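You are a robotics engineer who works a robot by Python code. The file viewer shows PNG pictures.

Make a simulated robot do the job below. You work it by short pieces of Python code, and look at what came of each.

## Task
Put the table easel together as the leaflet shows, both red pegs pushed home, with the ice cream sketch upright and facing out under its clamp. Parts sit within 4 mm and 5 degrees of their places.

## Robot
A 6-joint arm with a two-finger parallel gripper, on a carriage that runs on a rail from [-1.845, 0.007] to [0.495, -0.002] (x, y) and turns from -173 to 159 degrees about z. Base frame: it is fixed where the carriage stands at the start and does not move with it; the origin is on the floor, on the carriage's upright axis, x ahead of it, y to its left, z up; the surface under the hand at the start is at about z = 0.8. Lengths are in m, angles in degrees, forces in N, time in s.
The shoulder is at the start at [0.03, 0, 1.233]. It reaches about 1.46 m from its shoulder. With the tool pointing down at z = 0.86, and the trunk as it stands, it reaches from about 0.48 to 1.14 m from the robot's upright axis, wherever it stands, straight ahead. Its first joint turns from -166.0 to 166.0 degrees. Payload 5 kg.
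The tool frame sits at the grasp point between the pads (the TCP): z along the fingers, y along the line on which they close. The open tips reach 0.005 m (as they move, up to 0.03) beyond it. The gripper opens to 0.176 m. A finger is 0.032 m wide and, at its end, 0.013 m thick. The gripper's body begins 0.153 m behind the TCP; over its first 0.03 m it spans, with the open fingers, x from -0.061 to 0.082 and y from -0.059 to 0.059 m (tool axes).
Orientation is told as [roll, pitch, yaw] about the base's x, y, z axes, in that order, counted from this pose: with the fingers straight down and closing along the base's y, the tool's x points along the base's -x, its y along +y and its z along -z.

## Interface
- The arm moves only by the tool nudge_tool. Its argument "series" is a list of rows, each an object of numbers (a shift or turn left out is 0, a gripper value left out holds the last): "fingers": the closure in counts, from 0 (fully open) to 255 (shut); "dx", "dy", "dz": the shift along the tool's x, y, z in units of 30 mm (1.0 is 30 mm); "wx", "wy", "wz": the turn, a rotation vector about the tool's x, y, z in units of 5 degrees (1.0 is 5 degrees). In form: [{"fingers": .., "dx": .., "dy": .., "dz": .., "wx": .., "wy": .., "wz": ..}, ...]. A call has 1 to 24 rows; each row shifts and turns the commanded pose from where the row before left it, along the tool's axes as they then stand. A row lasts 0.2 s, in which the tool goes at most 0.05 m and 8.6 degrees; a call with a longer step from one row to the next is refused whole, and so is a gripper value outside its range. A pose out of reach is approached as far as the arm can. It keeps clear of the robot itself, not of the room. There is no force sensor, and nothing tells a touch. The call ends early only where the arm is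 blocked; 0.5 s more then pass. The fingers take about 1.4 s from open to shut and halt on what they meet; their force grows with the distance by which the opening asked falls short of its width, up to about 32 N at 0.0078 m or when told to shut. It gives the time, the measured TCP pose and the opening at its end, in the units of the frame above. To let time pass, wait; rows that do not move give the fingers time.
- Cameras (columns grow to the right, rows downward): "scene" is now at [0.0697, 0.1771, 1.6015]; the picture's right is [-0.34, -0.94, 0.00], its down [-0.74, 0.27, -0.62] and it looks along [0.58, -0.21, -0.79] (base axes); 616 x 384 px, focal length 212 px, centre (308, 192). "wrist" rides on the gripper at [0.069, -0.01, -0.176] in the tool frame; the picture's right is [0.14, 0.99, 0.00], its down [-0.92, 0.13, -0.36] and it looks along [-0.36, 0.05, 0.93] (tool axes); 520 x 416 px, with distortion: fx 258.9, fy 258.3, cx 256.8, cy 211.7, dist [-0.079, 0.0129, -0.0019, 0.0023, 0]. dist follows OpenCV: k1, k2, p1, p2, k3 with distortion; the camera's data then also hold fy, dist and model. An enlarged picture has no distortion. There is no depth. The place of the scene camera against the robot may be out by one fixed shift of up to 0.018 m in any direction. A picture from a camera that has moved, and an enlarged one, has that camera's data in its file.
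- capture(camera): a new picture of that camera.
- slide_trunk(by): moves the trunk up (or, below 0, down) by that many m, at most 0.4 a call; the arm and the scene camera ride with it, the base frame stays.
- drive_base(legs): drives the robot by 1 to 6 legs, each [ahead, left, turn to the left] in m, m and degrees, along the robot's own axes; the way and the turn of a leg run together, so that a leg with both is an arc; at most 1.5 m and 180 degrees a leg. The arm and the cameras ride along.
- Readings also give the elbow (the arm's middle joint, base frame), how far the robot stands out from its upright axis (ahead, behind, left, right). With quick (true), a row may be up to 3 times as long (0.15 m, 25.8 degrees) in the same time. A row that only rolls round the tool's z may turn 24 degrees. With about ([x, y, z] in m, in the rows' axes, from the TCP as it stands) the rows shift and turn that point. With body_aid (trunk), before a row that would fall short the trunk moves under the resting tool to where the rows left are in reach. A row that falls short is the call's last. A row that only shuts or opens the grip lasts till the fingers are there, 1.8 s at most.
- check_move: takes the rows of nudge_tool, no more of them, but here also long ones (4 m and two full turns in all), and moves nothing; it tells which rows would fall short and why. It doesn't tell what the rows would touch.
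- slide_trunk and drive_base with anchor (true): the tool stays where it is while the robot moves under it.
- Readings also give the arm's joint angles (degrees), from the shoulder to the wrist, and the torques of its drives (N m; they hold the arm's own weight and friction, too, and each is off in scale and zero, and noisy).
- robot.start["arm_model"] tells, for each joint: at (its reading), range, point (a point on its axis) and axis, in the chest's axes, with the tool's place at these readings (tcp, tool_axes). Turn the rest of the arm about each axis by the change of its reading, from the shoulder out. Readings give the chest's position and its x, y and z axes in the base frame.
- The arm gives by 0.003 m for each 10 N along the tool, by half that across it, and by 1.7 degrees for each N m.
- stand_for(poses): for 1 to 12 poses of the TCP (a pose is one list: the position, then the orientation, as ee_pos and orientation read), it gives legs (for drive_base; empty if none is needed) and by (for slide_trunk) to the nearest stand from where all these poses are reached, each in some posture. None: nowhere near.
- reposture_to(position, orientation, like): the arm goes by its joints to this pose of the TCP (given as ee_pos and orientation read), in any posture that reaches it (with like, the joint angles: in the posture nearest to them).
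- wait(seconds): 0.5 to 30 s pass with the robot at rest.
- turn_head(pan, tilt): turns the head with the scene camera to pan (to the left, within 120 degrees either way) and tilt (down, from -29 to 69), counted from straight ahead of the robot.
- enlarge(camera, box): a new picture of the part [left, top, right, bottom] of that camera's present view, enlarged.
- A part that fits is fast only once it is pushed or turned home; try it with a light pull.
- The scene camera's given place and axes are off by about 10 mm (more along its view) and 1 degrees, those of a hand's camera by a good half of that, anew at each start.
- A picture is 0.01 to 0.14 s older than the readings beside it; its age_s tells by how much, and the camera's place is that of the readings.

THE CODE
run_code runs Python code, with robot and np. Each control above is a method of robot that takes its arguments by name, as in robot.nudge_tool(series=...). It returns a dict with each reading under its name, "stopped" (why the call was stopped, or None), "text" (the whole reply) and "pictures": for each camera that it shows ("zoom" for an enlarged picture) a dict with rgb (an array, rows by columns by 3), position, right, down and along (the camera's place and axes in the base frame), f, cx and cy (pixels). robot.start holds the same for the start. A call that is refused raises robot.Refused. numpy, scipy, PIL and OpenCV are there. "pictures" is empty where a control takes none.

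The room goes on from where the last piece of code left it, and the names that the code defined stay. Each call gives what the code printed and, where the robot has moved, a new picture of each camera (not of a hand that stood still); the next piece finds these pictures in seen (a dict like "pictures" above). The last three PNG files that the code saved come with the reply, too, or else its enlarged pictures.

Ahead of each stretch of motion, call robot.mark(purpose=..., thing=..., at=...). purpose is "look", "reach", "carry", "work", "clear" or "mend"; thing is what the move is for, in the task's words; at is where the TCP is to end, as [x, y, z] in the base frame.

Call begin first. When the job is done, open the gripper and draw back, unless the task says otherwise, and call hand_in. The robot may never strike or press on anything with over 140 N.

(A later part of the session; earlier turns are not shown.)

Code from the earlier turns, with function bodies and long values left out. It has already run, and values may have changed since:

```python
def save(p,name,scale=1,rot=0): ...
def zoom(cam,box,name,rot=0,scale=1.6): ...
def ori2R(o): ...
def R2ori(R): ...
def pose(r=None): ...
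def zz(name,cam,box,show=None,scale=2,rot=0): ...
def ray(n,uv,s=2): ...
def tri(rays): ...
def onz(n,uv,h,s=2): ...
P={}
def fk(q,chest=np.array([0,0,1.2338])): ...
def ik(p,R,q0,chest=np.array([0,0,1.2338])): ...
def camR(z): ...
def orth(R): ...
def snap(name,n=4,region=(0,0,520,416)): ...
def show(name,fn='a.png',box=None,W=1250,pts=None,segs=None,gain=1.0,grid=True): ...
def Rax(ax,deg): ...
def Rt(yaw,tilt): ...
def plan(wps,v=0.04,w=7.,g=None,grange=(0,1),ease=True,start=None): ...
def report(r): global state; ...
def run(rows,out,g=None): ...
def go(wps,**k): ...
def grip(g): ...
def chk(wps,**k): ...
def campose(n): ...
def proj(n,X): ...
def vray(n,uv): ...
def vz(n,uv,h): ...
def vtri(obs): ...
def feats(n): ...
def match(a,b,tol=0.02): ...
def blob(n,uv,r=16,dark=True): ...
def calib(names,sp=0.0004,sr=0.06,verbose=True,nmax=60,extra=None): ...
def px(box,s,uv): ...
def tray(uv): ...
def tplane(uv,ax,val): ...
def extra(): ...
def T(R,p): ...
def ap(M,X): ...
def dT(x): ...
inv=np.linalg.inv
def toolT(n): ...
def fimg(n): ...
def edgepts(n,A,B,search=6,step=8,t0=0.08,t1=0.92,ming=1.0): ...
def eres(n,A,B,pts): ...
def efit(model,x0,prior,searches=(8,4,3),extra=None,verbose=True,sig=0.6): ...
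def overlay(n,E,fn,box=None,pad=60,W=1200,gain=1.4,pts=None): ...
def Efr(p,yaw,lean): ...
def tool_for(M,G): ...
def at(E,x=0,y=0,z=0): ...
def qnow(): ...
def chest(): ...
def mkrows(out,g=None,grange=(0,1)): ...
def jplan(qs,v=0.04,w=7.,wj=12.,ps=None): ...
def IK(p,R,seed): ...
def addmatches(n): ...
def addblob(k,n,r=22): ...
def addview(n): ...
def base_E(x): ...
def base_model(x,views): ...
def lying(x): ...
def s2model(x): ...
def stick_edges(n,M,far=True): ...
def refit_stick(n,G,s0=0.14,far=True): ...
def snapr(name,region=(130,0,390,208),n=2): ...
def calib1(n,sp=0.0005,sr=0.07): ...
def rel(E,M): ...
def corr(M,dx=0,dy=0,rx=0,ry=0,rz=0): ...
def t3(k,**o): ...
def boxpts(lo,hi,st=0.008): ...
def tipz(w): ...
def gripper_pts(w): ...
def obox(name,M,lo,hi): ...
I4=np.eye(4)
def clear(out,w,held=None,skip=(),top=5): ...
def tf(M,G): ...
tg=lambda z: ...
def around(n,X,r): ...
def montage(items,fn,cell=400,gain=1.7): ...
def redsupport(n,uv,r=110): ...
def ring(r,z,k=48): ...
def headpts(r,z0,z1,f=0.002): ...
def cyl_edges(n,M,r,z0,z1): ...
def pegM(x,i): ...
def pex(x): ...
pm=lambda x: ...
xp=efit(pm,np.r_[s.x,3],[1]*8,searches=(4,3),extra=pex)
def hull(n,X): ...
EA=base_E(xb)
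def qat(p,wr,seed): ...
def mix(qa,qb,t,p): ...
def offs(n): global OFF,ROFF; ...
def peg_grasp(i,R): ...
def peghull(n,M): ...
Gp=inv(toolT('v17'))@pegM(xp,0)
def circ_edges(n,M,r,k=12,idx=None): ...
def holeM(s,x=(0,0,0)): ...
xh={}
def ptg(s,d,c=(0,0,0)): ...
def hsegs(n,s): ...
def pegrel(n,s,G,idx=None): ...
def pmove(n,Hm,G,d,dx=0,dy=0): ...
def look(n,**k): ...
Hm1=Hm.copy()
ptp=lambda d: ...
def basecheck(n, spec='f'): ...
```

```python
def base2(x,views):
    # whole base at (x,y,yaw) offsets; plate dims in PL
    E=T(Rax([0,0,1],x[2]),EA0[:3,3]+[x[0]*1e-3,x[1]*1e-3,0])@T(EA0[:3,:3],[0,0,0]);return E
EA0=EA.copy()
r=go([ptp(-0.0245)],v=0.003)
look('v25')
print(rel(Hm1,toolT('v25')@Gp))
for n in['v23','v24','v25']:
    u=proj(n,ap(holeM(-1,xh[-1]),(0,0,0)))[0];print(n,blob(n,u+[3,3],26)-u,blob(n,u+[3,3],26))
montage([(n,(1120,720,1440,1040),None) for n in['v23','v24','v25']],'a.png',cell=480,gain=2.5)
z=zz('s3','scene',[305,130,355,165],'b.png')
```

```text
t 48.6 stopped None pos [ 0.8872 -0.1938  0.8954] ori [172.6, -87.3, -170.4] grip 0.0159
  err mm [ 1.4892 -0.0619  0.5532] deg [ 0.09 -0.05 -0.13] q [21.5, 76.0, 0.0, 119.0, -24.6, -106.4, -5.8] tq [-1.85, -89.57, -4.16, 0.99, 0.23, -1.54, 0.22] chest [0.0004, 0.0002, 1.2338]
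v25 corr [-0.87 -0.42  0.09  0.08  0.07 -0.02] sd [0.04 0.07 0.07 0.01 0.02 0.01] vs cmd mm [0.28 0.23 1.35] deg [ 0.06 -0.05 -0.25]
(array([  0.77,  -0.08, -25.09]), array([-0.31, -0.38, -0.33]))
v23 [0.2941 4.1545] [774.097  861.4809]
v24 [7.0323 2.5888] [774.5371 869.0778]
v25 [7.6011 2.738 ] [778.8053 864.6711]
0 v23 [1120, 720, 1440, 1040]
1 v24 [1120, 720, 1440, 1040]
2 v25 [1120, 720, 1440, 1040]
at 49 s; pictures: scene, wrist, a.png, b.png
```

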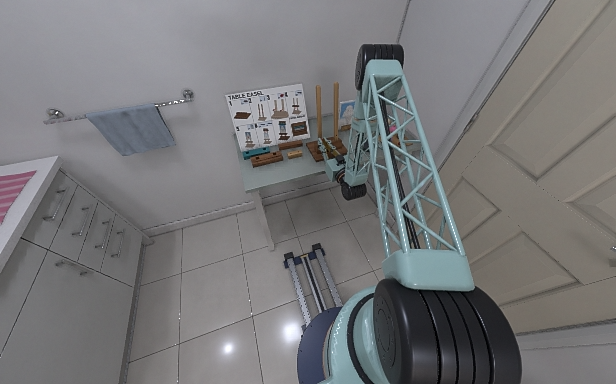

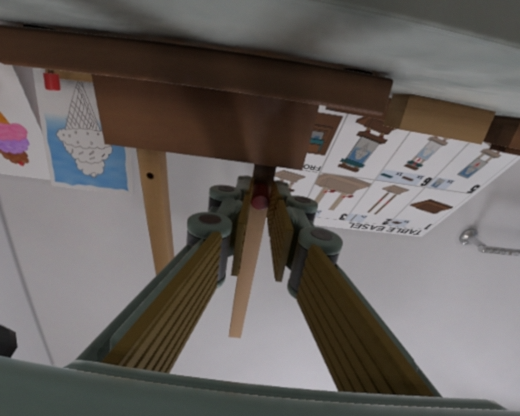

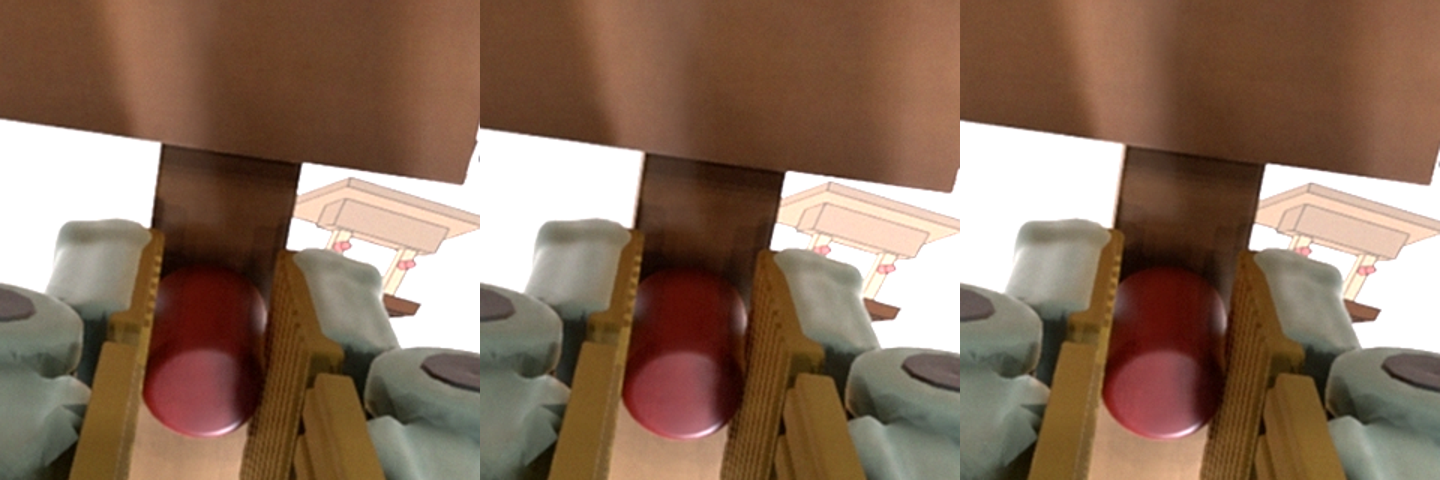

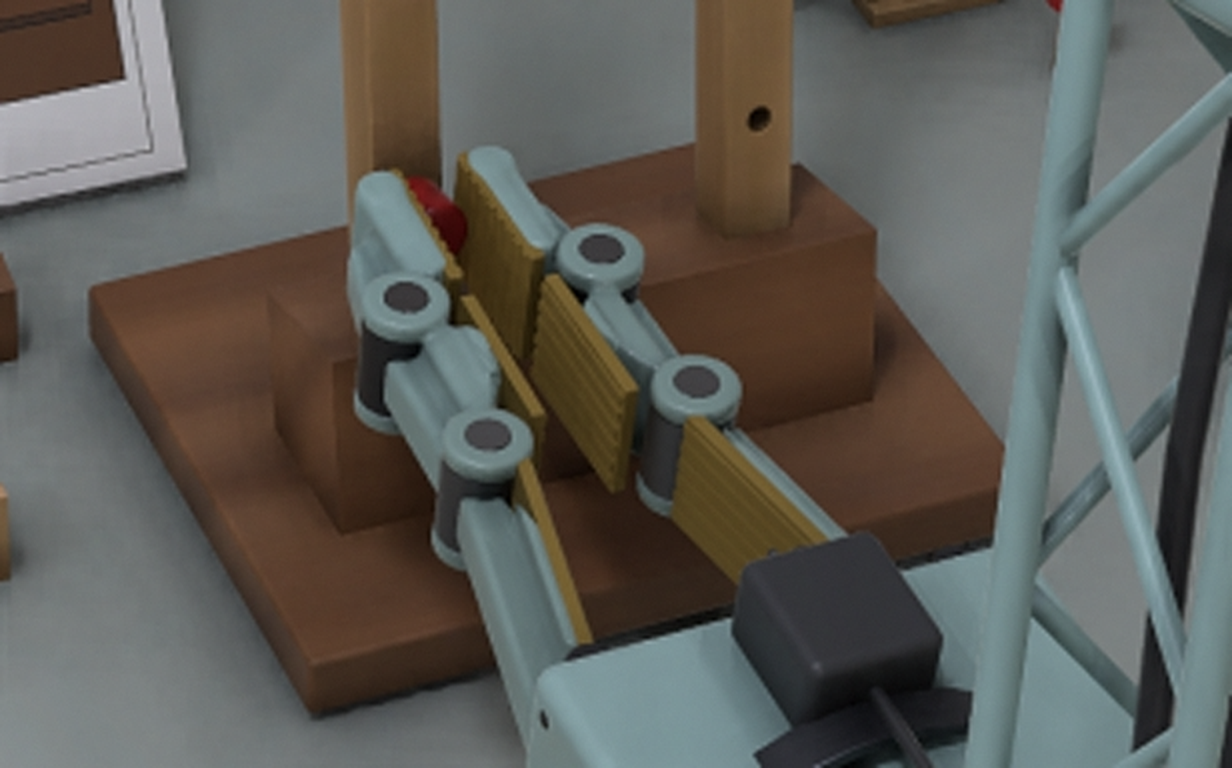

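```python
r=go([ptp(-0.022)],v=0.003)
look('v26')
print(rel(Hm1,toolT('v26')@Gp))
for n in['v25','v26']:
    u=proj(n,ap(holeM(-1,xh[-1]),(0,0,0)))[0];print(n,blob(n,u+[3,3],26)-u,blob(n,u+[3,3],26))
montage([(n,(1120,720,1440,1040),None) for n in['v24','v25','v26']],'a.png',cell=480,gain=2.5)
z=zz('s4','scene',[305,130,355,165],'b.png')
```

```text
t 49.2 stopped None pos [ 0.8834 -0.1943  0.8965] ori [172.6, -87.2, -170.4] grip 0.0159
  err mm [ 0.1346 -0.4597  1.1435] deg [ 0.11 -0.15 -0.13] q [21.6, 76.0, 0.0, 119.3, -24.8, -106.7, -6.0] tq [-1.95, -88.52, -3.26, 0.8, 0.37, -1.6, 0.11] chest [0.0003, 0.0002, 1.2338]
v26 corr [ 0.    0.33 -0.16 -0.01  0.03  0.03] sd [0.04 0.07 0.09 0.01 0.02 0.01] vs cmd mm [0.   0.2  1.26] deg [ 0.07 -0.1  -0.28]
(array([  0.68,  -0.13, -22.33]), array([-0.34, -0.42, -0.35]))
v25 [7.6011 2.738 ] [778.8053 864.6711]
v26 [7.6615 2.6176] [784.6758 858.5568]
0 v24 [1120, 720, 1440, 1040]
1 v25 [1120, 720, 1440, 1040]
2 v26 [1120, 720, 1440, 1040]
at 49 s; pictures: scene, wrist, a.png, b.png
```

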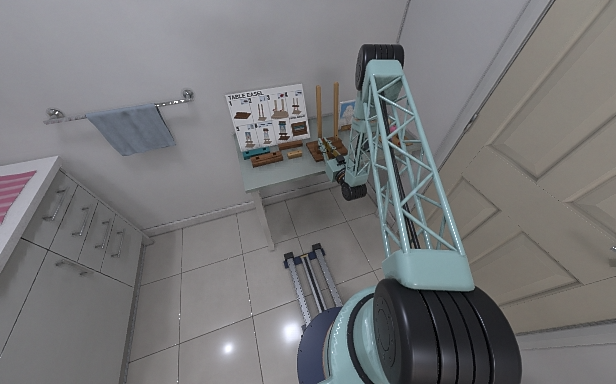

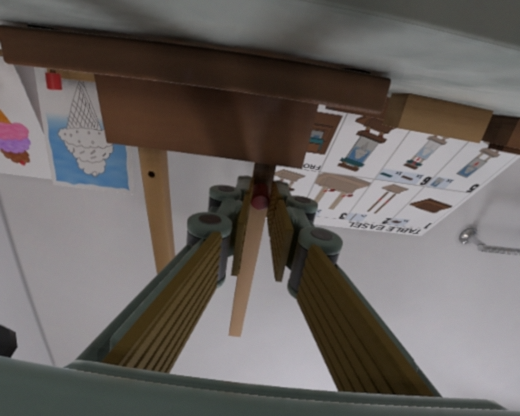

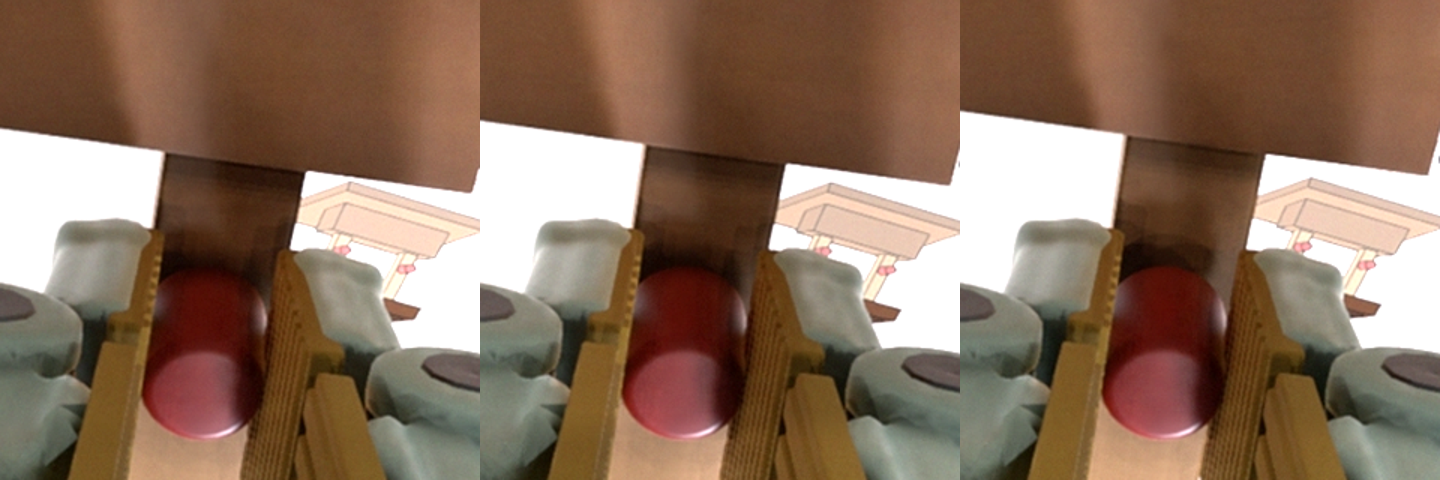

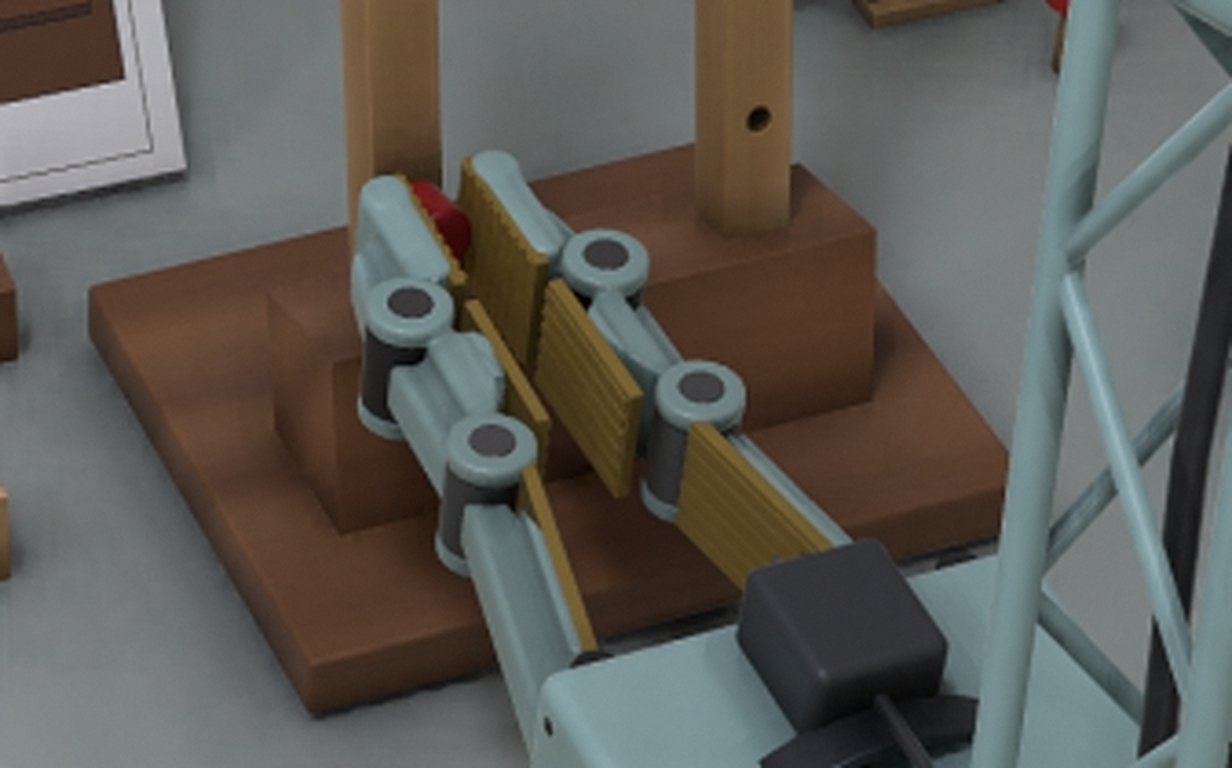

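```python
r=go([ptp(-0.0288)],v=0.004)
look('v27')
print(rel(Hm1,toolT('v27')@Gp))
for n in['v24','v27']:
    u=proj(n,ap(holeM(-1,xh[-1]),(0,0,0)))[0];print(n,blob(n,u+[3,3],26)-u,blob(n,u+[3,3],26))
montage([(n,(1120,720,1440,1040),None) for n in['v24','v26','v27']],'a.png',cell=480,gain=2.5)
show('v27','b.png',(0,40,2000,1000),gain=2)
```

```text
t 50.2 stopped None pos [ 0.8872 -0.1935  0.896 ] ori [172.0, -87.2, -169.9] grip 0.0159
  err mm [-2.7168  0.0624  2.0298] deg [ 0.14 -0.14 -0.23] q [21.4, 76.1, 0.0, 118.7, -24.6, -106.2, -5.7] tq [-2.33, -86.39, -2.39, -0.08, 0.77, -0.89, 0.09] chest [-0.0, 0.0002, 1.2338]
v27 corr [ 0.18 -0.37 -0.28 -0.1   0.08  0.03] sd [0.04 0.07 0.08 0.01 0.02 0.01] vs cmd mm [-1.93  0.16  1.71] deg [ 0.1  -0.13 -0.2 ]
(array([  0.75,  -0.  , -27.14]), array([-0.26, -0.45, -0.35]))
v24 [7.0323 2.5888] [774.5371 869.0778]
v27 [7.6715 2.6677] [774.3133 870.1468]
0 v24 [1120, 720, 1440, 1040]
1 v26 [1120, 720, 1440, 1040]
2 v27 [1120, 720, 1440, 1040]
b.png v27 box [0, 40, 2000, 1000] scale 0.625
at 50 s; pictures: scene, wrist, a.png, b.png
```

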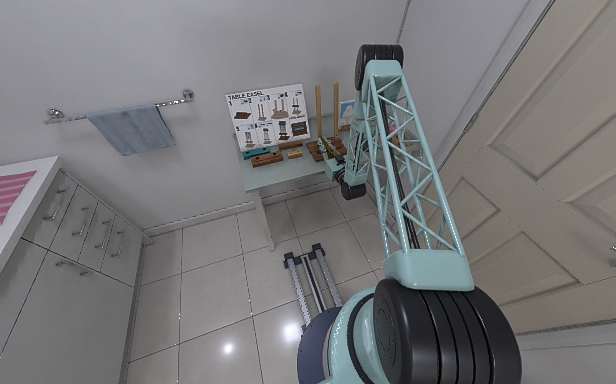

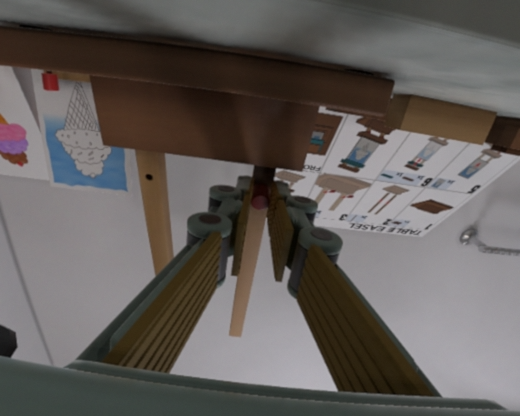

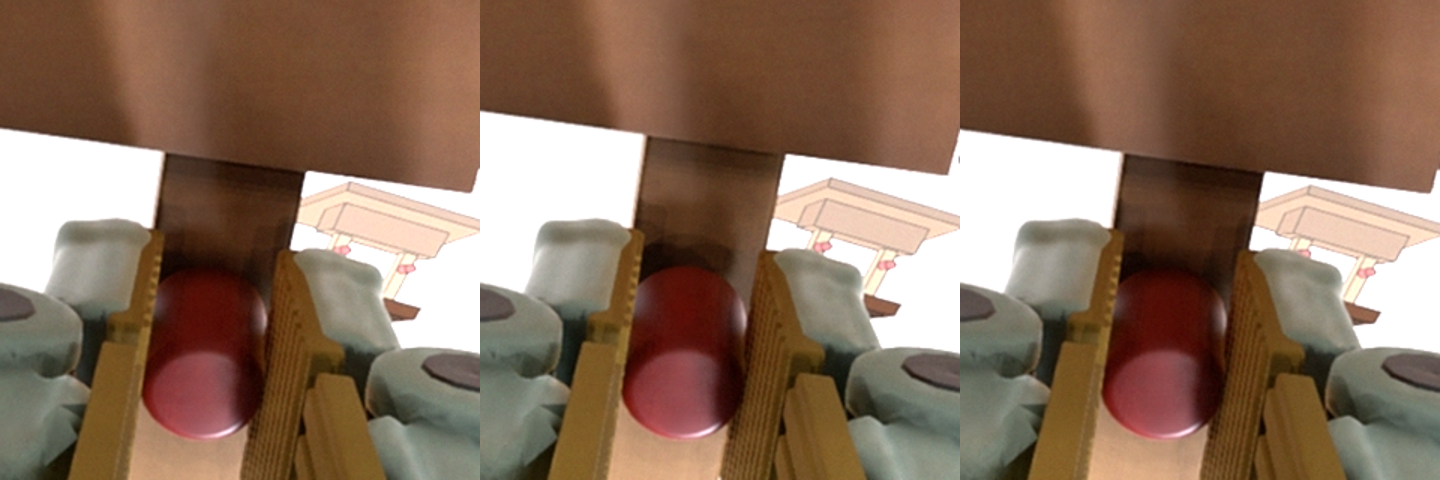

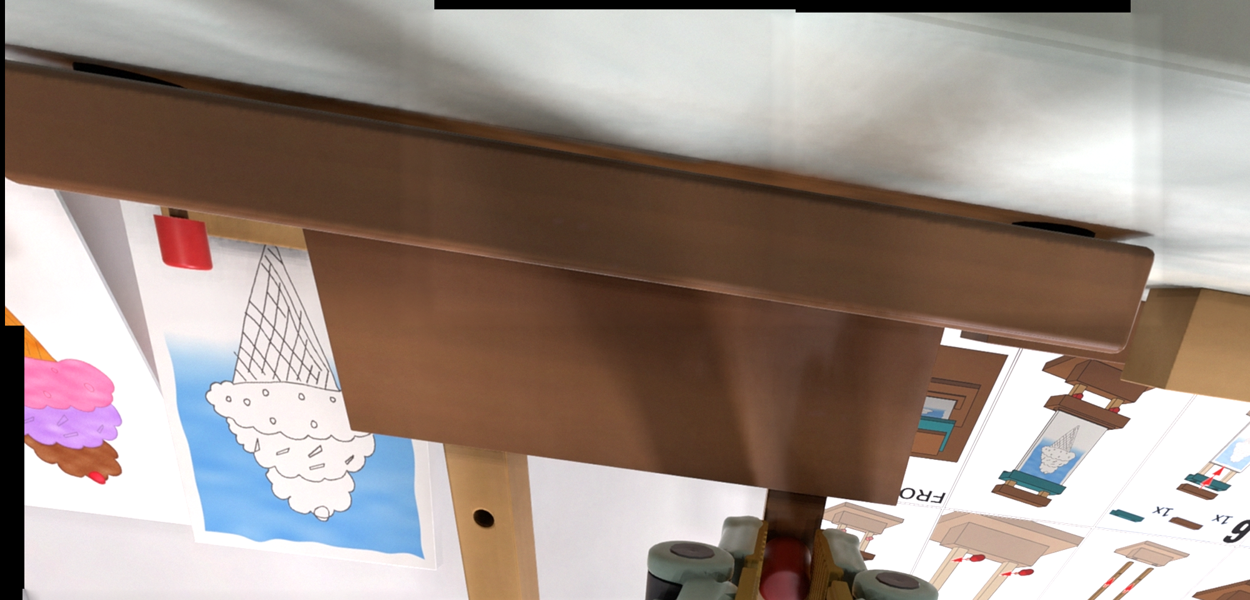

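```python
show('v6','a.png',(540,540,1100,1060),W=1120,gain=1.7)
show('v14','b.png',(0,470,720,1230),W=1080,gain=1.7)
show('v9','c.png',(340,560,1020,1260),W=1020,gain=1.7)
print(vtri(dict(v0=(44,655),v1=(294,1436),v5=(587,1131))))
for uv in[(448,1060),(752,1100),(600,966),(600,1196)]: print(vz('v5',uv,0.82))
```

```text
a.png v6 box [540, 540, 1100, 1060] scale 2.0
b.png v14 box [0, 470, 720, 1230] scale 1.5
c.png v9 box [340, 560, 1020, 1260] scale 1.5
(array([ 0.8772, -0.481 ,  0.8424]), np.float64(0.0009637571088838948))
[ 0.8275 -0.5062  0.82  ]
[ 0.9186 -0.4419  0.82  ]
[ 0.8395 -0.4264  0.82  ]
[ 0.9098 -0.5334  0.82  ]
at 50 s; pictures: a.png, b.png, c.png
```

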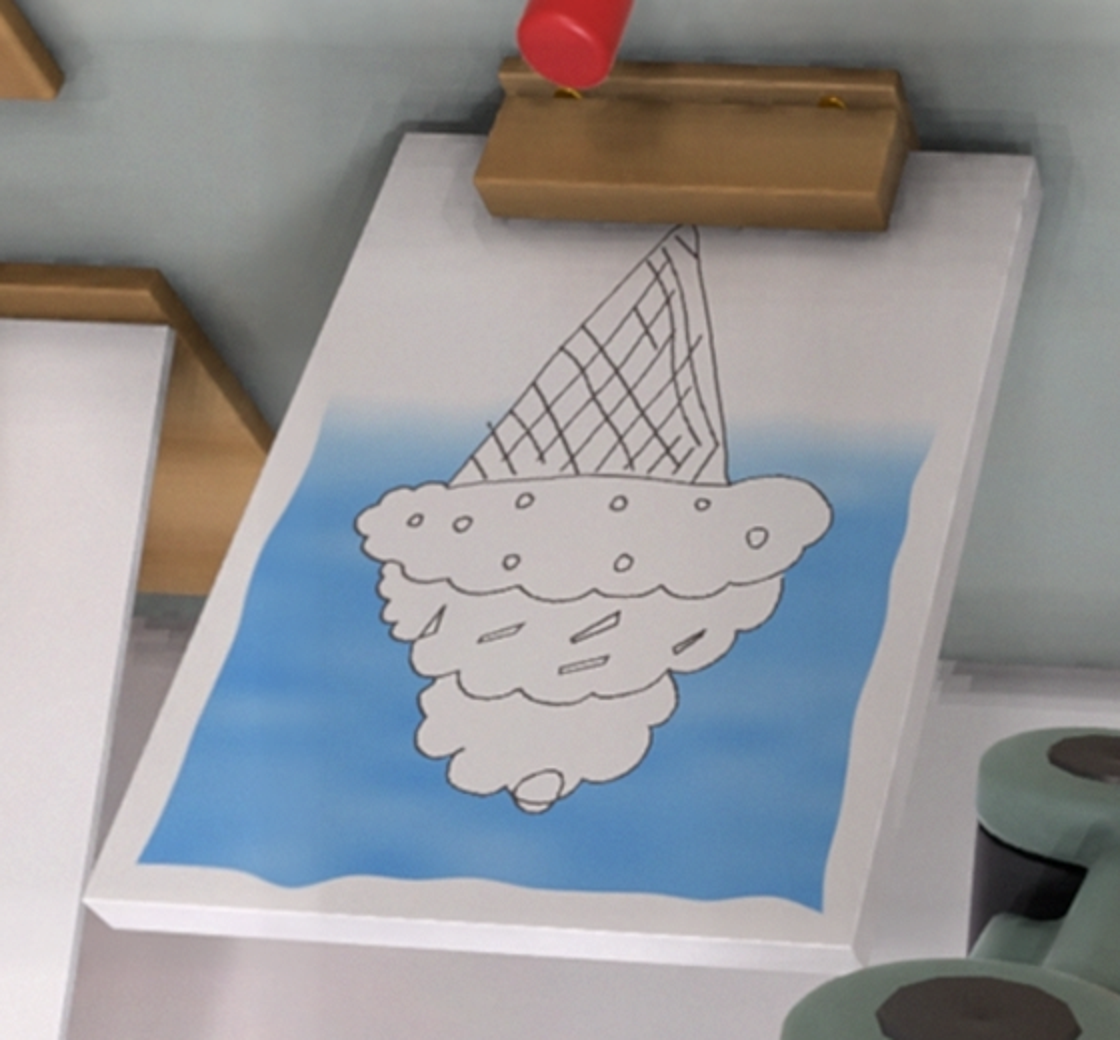

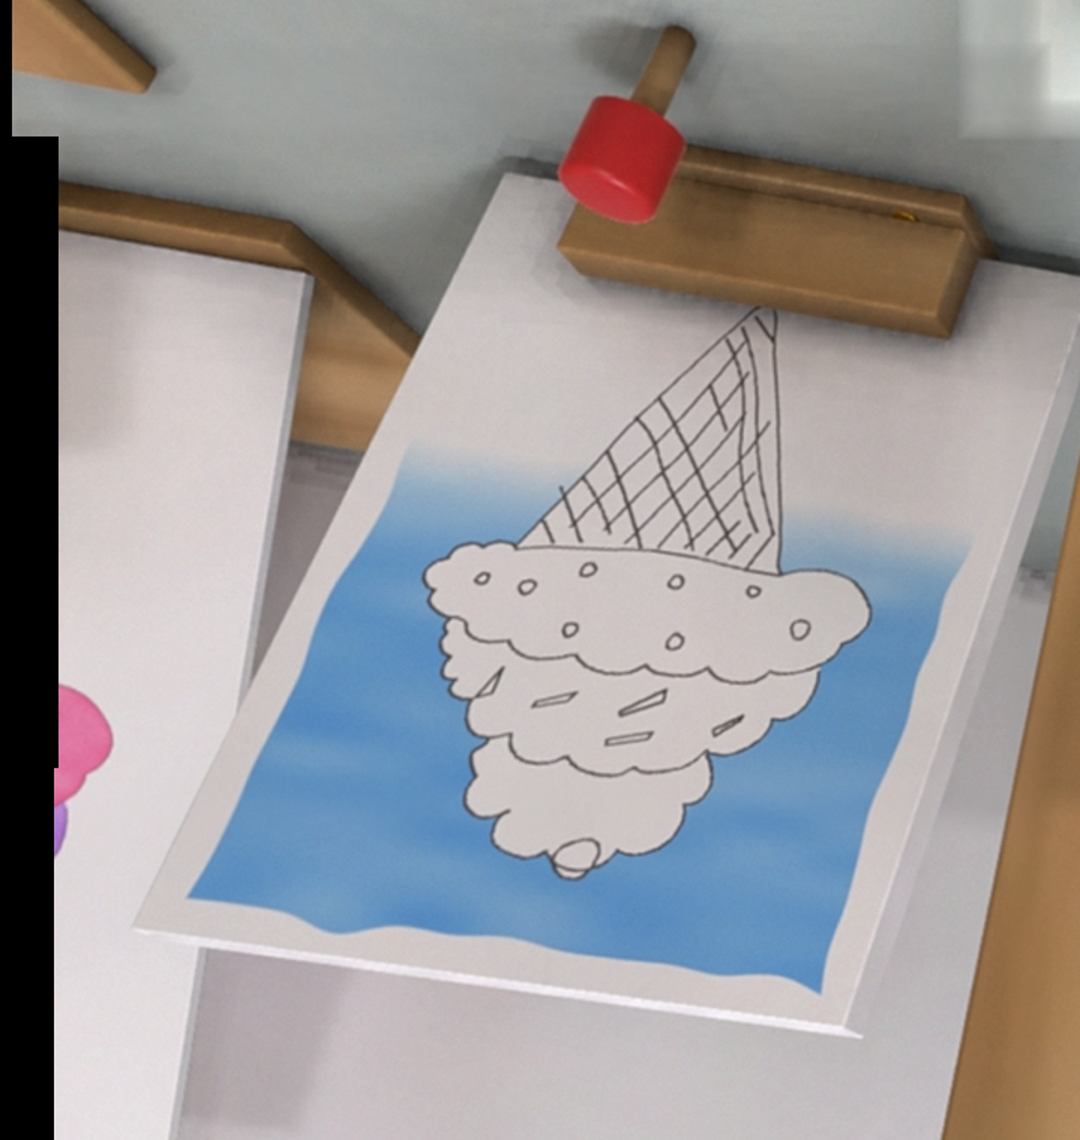

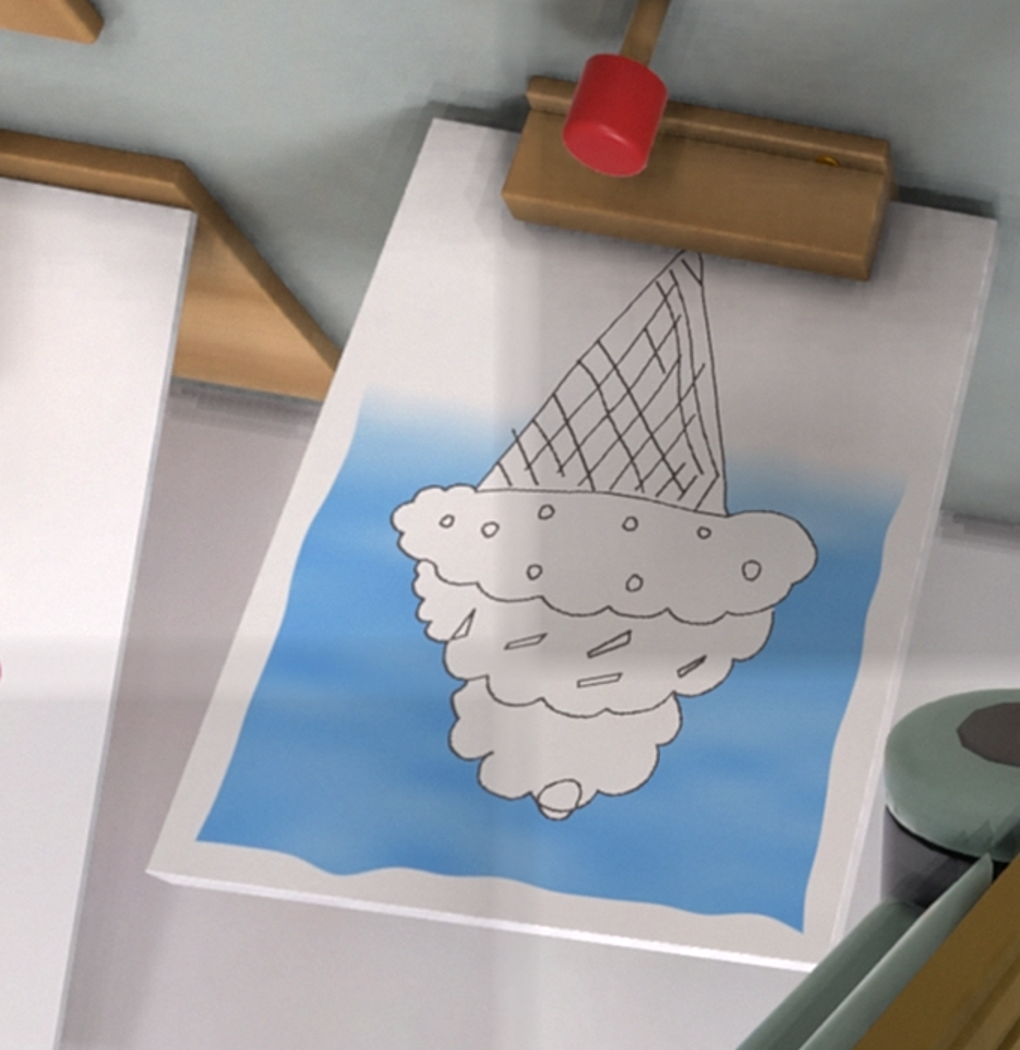

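```python
BX=dict(v6=((540,540),2),v14=((0,470),1.5),v9=((340,560),1.5))
def t3(k,**o):
    P[k],e=vtri({n:px(*BX[n],uv) for n,uv in o.items()});print(k,P[k],round(e*1000,2))
t3('sk_br',v6=(404,134),v14=(505,173),v9=(433,118));t3('sk_bl',v6=(1032,156),v9=(995,219));t3('sk_tr',v6=(83,901),v14=(133,928),v9=(145,871));t3('sk_tl',v6=(853,945),v14=(842,1026))
t3('sk_trb',v6=(112,928),v14=(165,943),v9=(172,888))
t3('ho_tfr',v6=(474,180),v14=(556,245),v9=(502,191));t3('ho_tfl',v6=(878,198),v14=(936,315),v9=(863,256));t3('ho_tbl',v6=(887,231),v14=(948,338),v9=(867,281));t3('ho_foot',v6=(899,71),v14=(964,196),v9=(888,142))
t3('poster_bl',v6=(168,325),v14=(305,273),v9=(191,211))
obox('sketch',I4,[1.07,-0.525,0.8],[1.10,-0.39,0.97]);obox('skhold',I4,[1.058,-0.49,0.8],[1.11,-0.415,0.835]);obox('stand',I4,[0.815,-0.54,0.8],[0.935,-0.42,0.85])
obox('cone',I4,[0.97,-0.70,0.8],[1.08,-0.57,0.97]);obox('poster',I4,[1.13,-0.75,0.8],[1.25,-0.55,1.1])
```

```text
sk_br [ 1.0837 -0.5041  0.8059] 0.14
sk_bl [ 1.0844 -0.3746  0.8053] 0.01
sk_tr [ 1.0843 -0.5041  0.9854] 0.13
sk_tl [ 1.0829 -0.3733  0.9855] 0.15
sk_trb [ 1.09   -0.5018  0.987 ] 0.51
ho_tfr [ 1.0738 -0.4789  0.8283] 0.3
ho_tfl [ 1.0754 -0.3995  0.8278] 0.36
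ho_tbl [ 1.0823 -0.3991  0.8293] 0.33
ho_foot [ 1.0683 -0.3988  0.801 ] 0.24
poster_bl [ 1.1382 -0.5836  0.8091] 0.1
at 50 s; pictures: none, as the robot has not moved
```

```python
obox('sketch',I4,[1.083,-0.505,0.8],[1.095,-0.373,0.987]);obox('skhold',I4,[1.066,-0.48,0.8],[1.11,-0.398,0.83])
obox('pegL',holeM(1,xh[1]),[-.008,-.008,-0.03],[.008,.008,0.017])
Rp2=Rt(-12,-14);pgp2=peg_grasp(1,Rp2);pre2=pgp2+[-0.008,0.002,0.04]
q0=qnow();qb1=IK(*ptp(0.0),q0);qb=IK(*ptp(0.02),q0);qp=IK(pre2,Rp2,[25,60,0,70,0,30,-15]);print(q0,qb,qp)
qs=[qb1,qb,mix(qb,qp,0.25,(0.835,-0.27,0.935)),mix(qb,qp,0.5,(0.875,-0.385,0.955)),mix(qb,qp,0.78,(0.97,-0.43,0.935)),qp]
out,Qs=jplan(qs,w=7,wj=10)
for (p,R),q in zip(out,Qs): print(p,q.round(0))
clear(out[2:],0.03);clear([(pgp2,Rp2)],0.03)
```

```text
[  21.4466   76.1651    0.      118.4037  -24.7514 -105.9171   -5.7972] [  23.5602   76.0805    0.      123.838   -27.7343 -110.4387   -8.8775] [ 24.8652  64.2634   0.      63.7332   4.9685  38.4522 -16.3903]
[ 0.8709 -0.1944  0.898 ] [  22.   76.    0.  121.  -26. -108.   -7.]
[ 0.8358 -0.1992  0.9026] [  24.   76.    0.  125.  -28. -110.   -9.]
[ 0.8377 -0.2159  0.9126] [  25.   71.    0.  127.  -26. -101.  -10.]
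[ 0.8426 -0.2338  0.9251] [ 25.  66.   0. 129. -24. -92. -10.]
[ 0.842  -0.2525  0.9346] [ 25.  61.   0. 129. -22. -82. -10.]
[ 0.8345 -0.2708  0.9347] [ 26.  58.   0. 130. -19. -73. -11.]
[ 0.8344 -0.2967  0.9353] [ 26.  55.   0. 128. -17. -63. -11.]
[ 0.848  -0.3298  0.9461] [ 27.  52.   0. 125. -15. -54. -12.]
[ 0.8649 -0.3625  0.9564] [ 27.  50.   0. 121. -13. -44. -12.]
[ 0.8764 -0.3884  0.9531] [ 27.  50.   0. 116. -11. -34. -13.]
[ 0.892  -0.4048  0.9436] [ 26.  50.   0. 111.  -9. -25. -13.]
[ 0.9164 -0.415   0.9376] [ 26.  51.   0. 105.  -7. -15. -14.]
[ 0.9437 -0.4217  0.9348] [ 25.  52.   0.  98.  -5.  -5. -14.]
[ 0.9675 -0.4288  0.9348] [ 25.  54.   0.  91.  -2.   4. -15.]
[ 0.9855 -0.4364  0.9322] [ 25.  56.   0.  84.  -0.  14. -15.]
[ 1.0011 -0.4394  0.9211] [ 25.  59.   0.  76.   2.  24. -16.]
[ 1.0138 -0.4392  0.9058] [ 25.  62.   0.  68.   4.  34. -16.]
[ 1.019  -0.4383  0.898 ] [ 25.  64.   0.  64.   5.  38. -16.]
clearance mm [('peg2', 26.9, 15), ('pegL', 35.2, 1), ('sketch', 36.1, 15), ('block', 42.8, 0), ('upR', 45.0, 11)]
clearance mm [('peg2', 5.5, 0), ('skhold', 11.6, 0), ('table', 25.7, 0), ('sketch', 28.1, 0), ('stand', 63.0, 0)]
at 50 s; pictures: none, as the robot has not moved
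```

```python
robot.mark(purpose='clear',thing='first red peg',at=list(fk(qb)[0]))
r=grip(212)
out,Qs=jplan(qs,w=7,wj=10)
robot.mark(purpose='reach',thing='second red peg',at=list(pgp2))
r=run(mkrows(out),out)
look('v28');show('v28','a.png')
show('v28','c.png',(1000,650,1550,1100),W=1100,segs=peghull('v28',pegM(xp,1)),gain=1.4)
print(ap(inv(toolT('v28'))@pegM(xp,1),(0,0,0.033)))
z=zz('s5','scene',[308,132,348,162],'b.png')
```

```text
t 50.8 stopped None pos [ 0.8895 -0.195   0.8938] ori [172.3, -87.1, -170.2] grip 0.0297
  err mm [-0.4168 -1.4376 -0.1702] deg [ 0.14 -0.24 -0.23] q [21.4, 76.2, 0.0, 118.4, -24.6, -106.4, -5.7] tq [-2.72, -91.72, -3.72, -0.16, 0.28, -1.91, 0.1] chest [0.0003, 0.0001, 1.2338]
t 54.9 stopped None pos [ 1.0177 -0.4369  0.898 ] ori [-0.1, -13.7, -12.2] grip 0.0297
  err mm [-1.5541  1.5372 -0.0178] deg [-0.03  0.31 -0.22] q [24.8, 64.2, 0.0, 63.7, 4.6, 38.8, -15.9] tq [-3.06, -110.72, -2.85, -21.16, 0.64, 0.35, -0.01] chest [0.0001, 0.0001, 1.2338]
v28 corr [ 0.65 -0.01 -0.77  0.1   0.11  0.13] sd [0.1  0.05 0.07 0.03 0.04 0.04] vs cmd mm [-1.4   1.31 -0.08] deg [-0.11  0.43  0.01]
a.png v28 box [0, 0, 2500, 2000] scale 0.5
c.png v28 box [1000, 650, 1550, 1100] scale 2.0
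[[ 0.0005 -0.001   0.0667]]
at 55 s; pictures: scene, wrist, a.png, c.png, b.png
```

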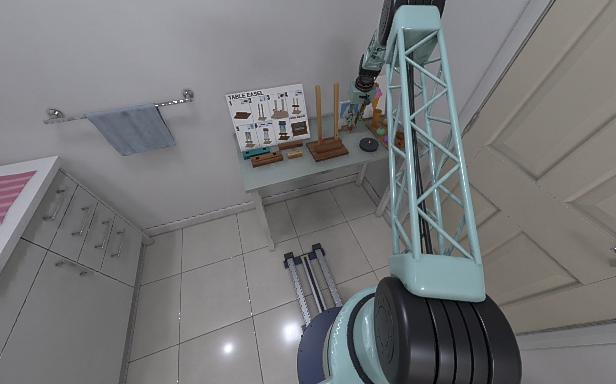

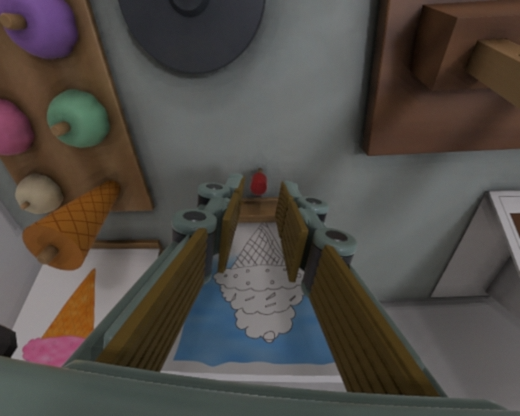

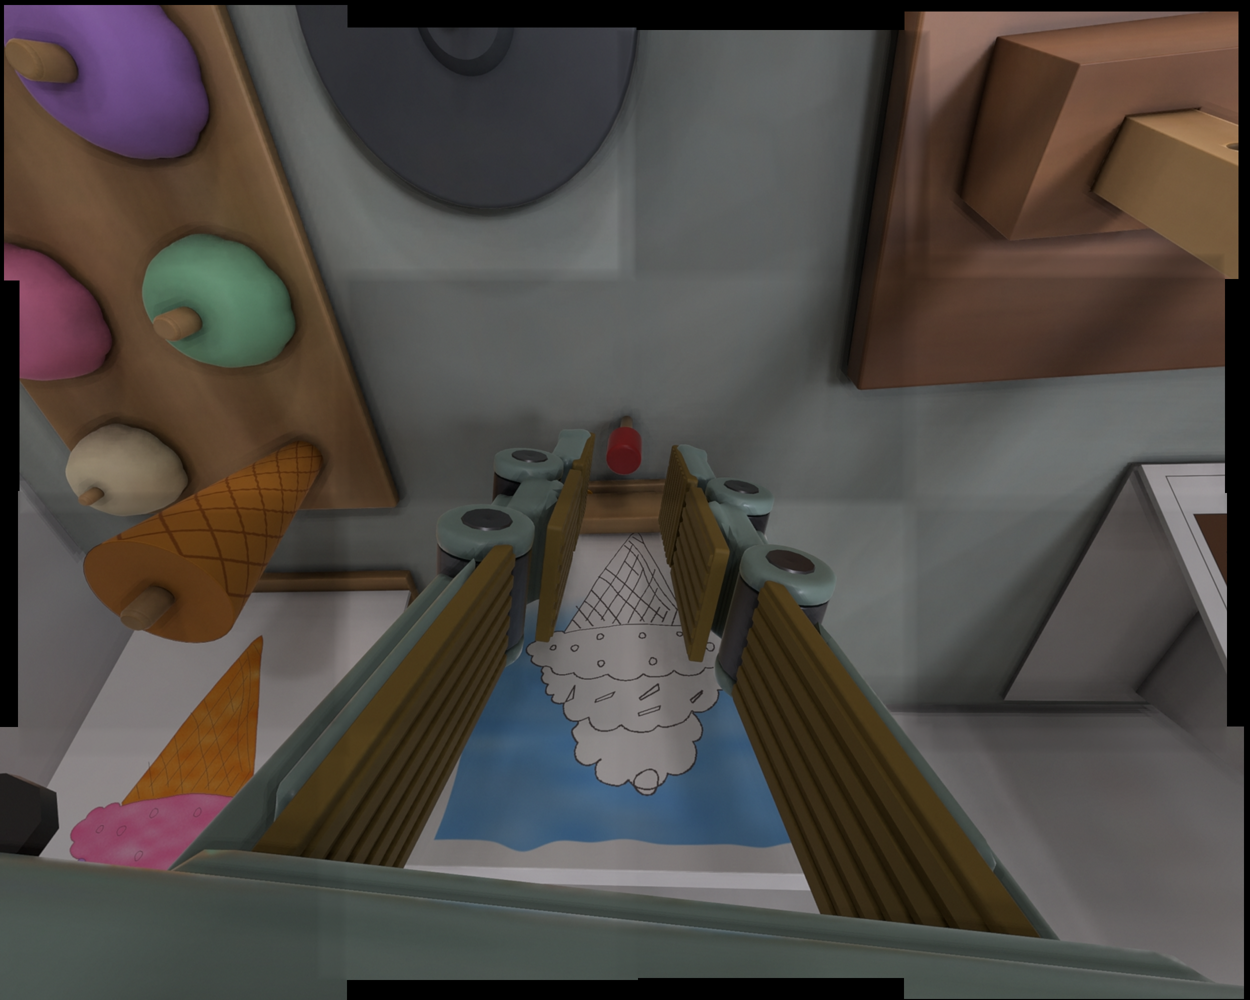

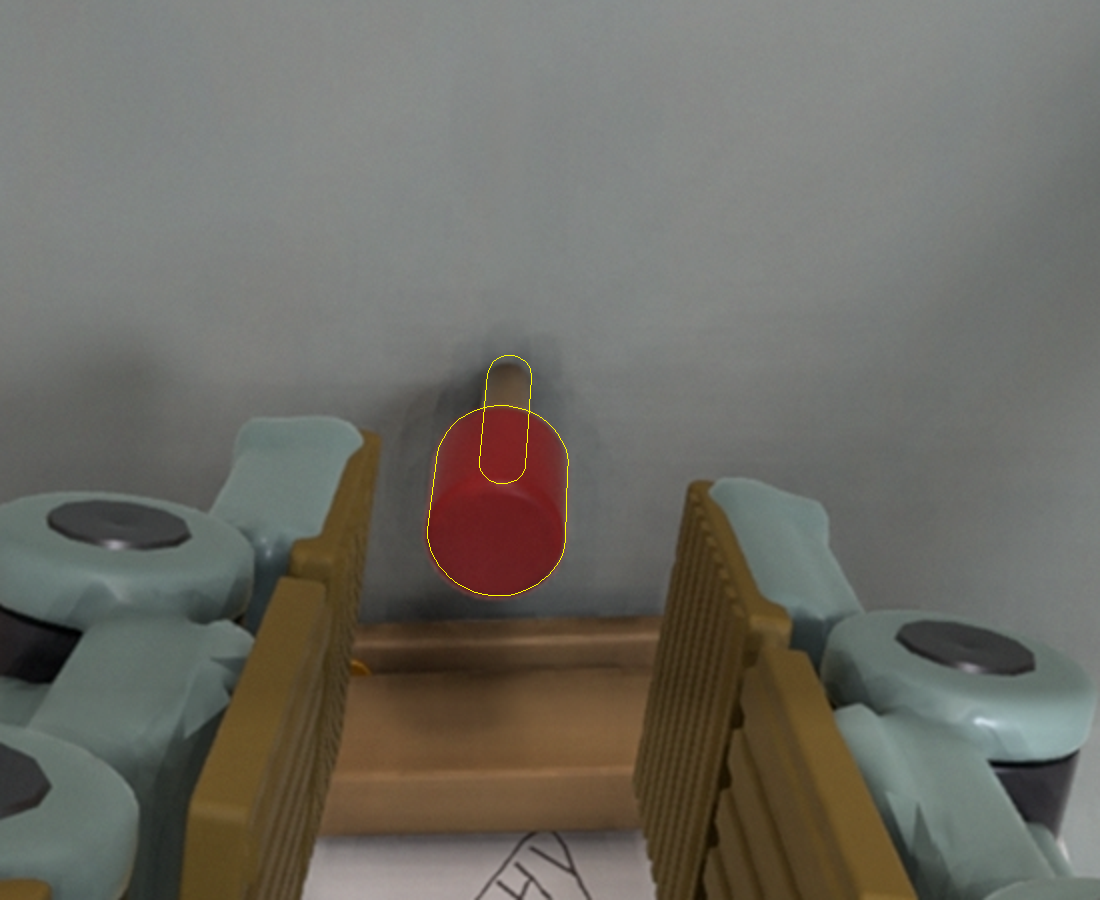

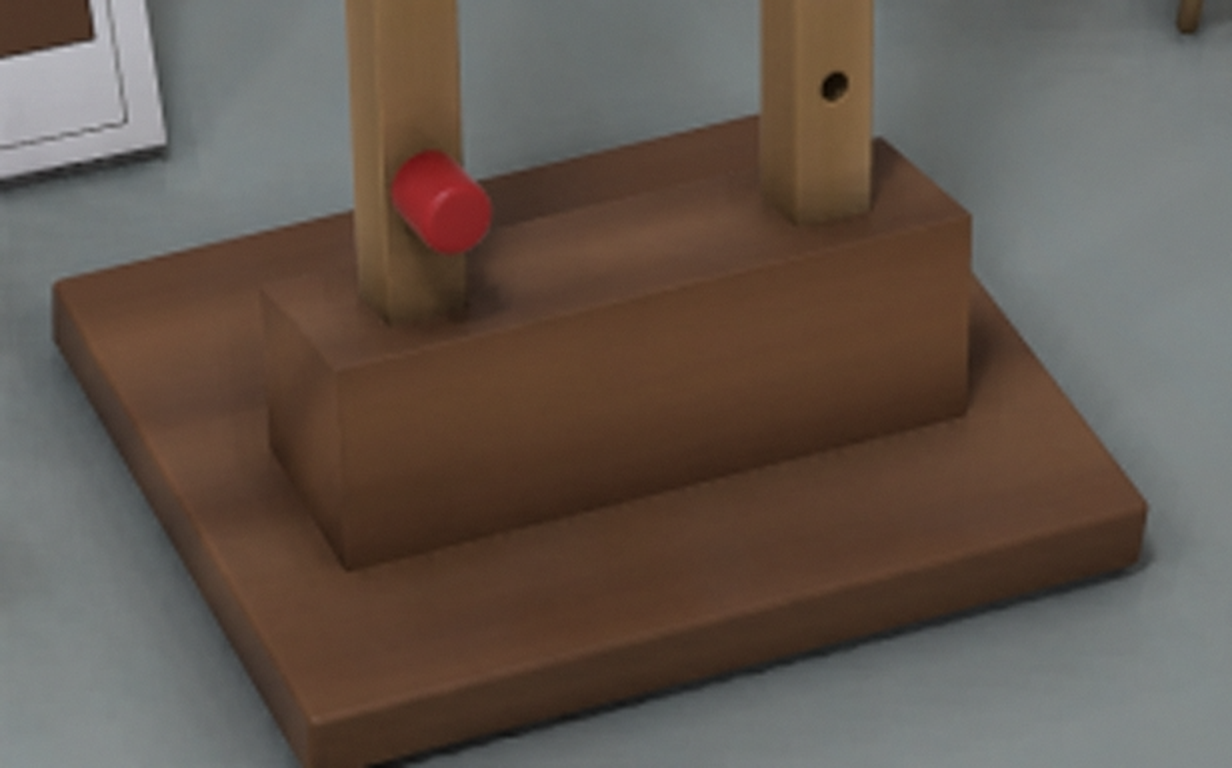

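```python
OFF=np.array([-0.0011,0.0007,0.0005])
r=go([(pgp2+[0.0003,-0.0002,0]-OFF,Rp2)],v=0.016)
look('v29')
print(ap(inv(toolT('v29'))@pegM(xp,1),(0,0,0.033)))
show('v29','a.png',(1050,780,1500,1150),W=1100,segs=peghull('v29',pegM(xp,1)),gain=1.8)
def base_edges(n,E,spec):
    hl=0.0749;hf=0.0219;o=[]
    D=dict(f=[(-hf,-hl,0),(-hf,hl,0)],F=[(-hf,-hl,0),(-hf,-0.02,0)],G=[(-hf,hl,0),(-hf,0.02,0)],r=[(-hf,-hl,0),(hf,-hl,0)],l=[(-hf,hl,0),(hf,hl,0)],v=[(-hf,hl,0),(-hf,hl,-0.03)],w=[(-hf,-hl,0),(-hf,-hl,-0.03)],x=[(hf,-hl,0),(hf,-hl,-0.035)],u=[(hf,hl,0),(hf,hl,-0.035)])
    return [(n,*ap(E,D[c])) for c in spec]
def refit_base(views,x0=(0,0,0),se=(12,6,3)):
    x=efit(lambda x:sum([base_edges(n,base2(x,0),s) for n,s in views.items()],[]),x0,[5,5,2],searches=se);return x,base2(x,0)
xB,EA=refit_base(dict(v28='Frwx',v27='fvw',v26='fvw'),(1.6,0.9,-1))
overlay('v28',base_edges('v28',EA,'Frwx'),'b.png',W=800)
```

```text
t 56.0 stopped None pos [ 1.0279 -0.4399  0.8559] ori [-0.1, -14.1, -12.0] grip 0.0297
  err mm [-0.4541  1.3372 -1.6178] deg [-0.12 -0.08 -0.02] q [24.7, 67.5, 0.0, 61.3, 4.8, 37.7, -16.1] tq [-2.25, -113.81, -2.63, -20.69, 0.72, -0.06, 0.01] chest [0.0004, -0.0, 1.2338]
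v29 corr [-0.21 -0.14  1.38  0.07 -0.07  0.02] sd [0.06 0.02 0.05 0.02 0.04 0.02] vs cmd mm [-0.67  1.48  0.72] deg [-0.15 -0.01 -0.09]
[[ 0.0013 -0.0007  0.0257]]
a.png v29 box [1050, 780, 1500, 1150] scale 2.4444
x [ 2.14  0.87 -0.99] 
sd [0.08 0.02 0.07]
res [('v28', 2.1), ('v28', -1.0), ('v28', 0.4), ('v28', -0.3), ('v27', 1.0), ('v27', -0.3), ('v27', -0.4), ('v26', 0.8), ('v26', -0.0), ('v26', -0.0)]
b.png v28 box [1869, 12, 2693, 541] scale 0.9709
at 56 s; pictures: scene, wrist, a.png, b.png
```

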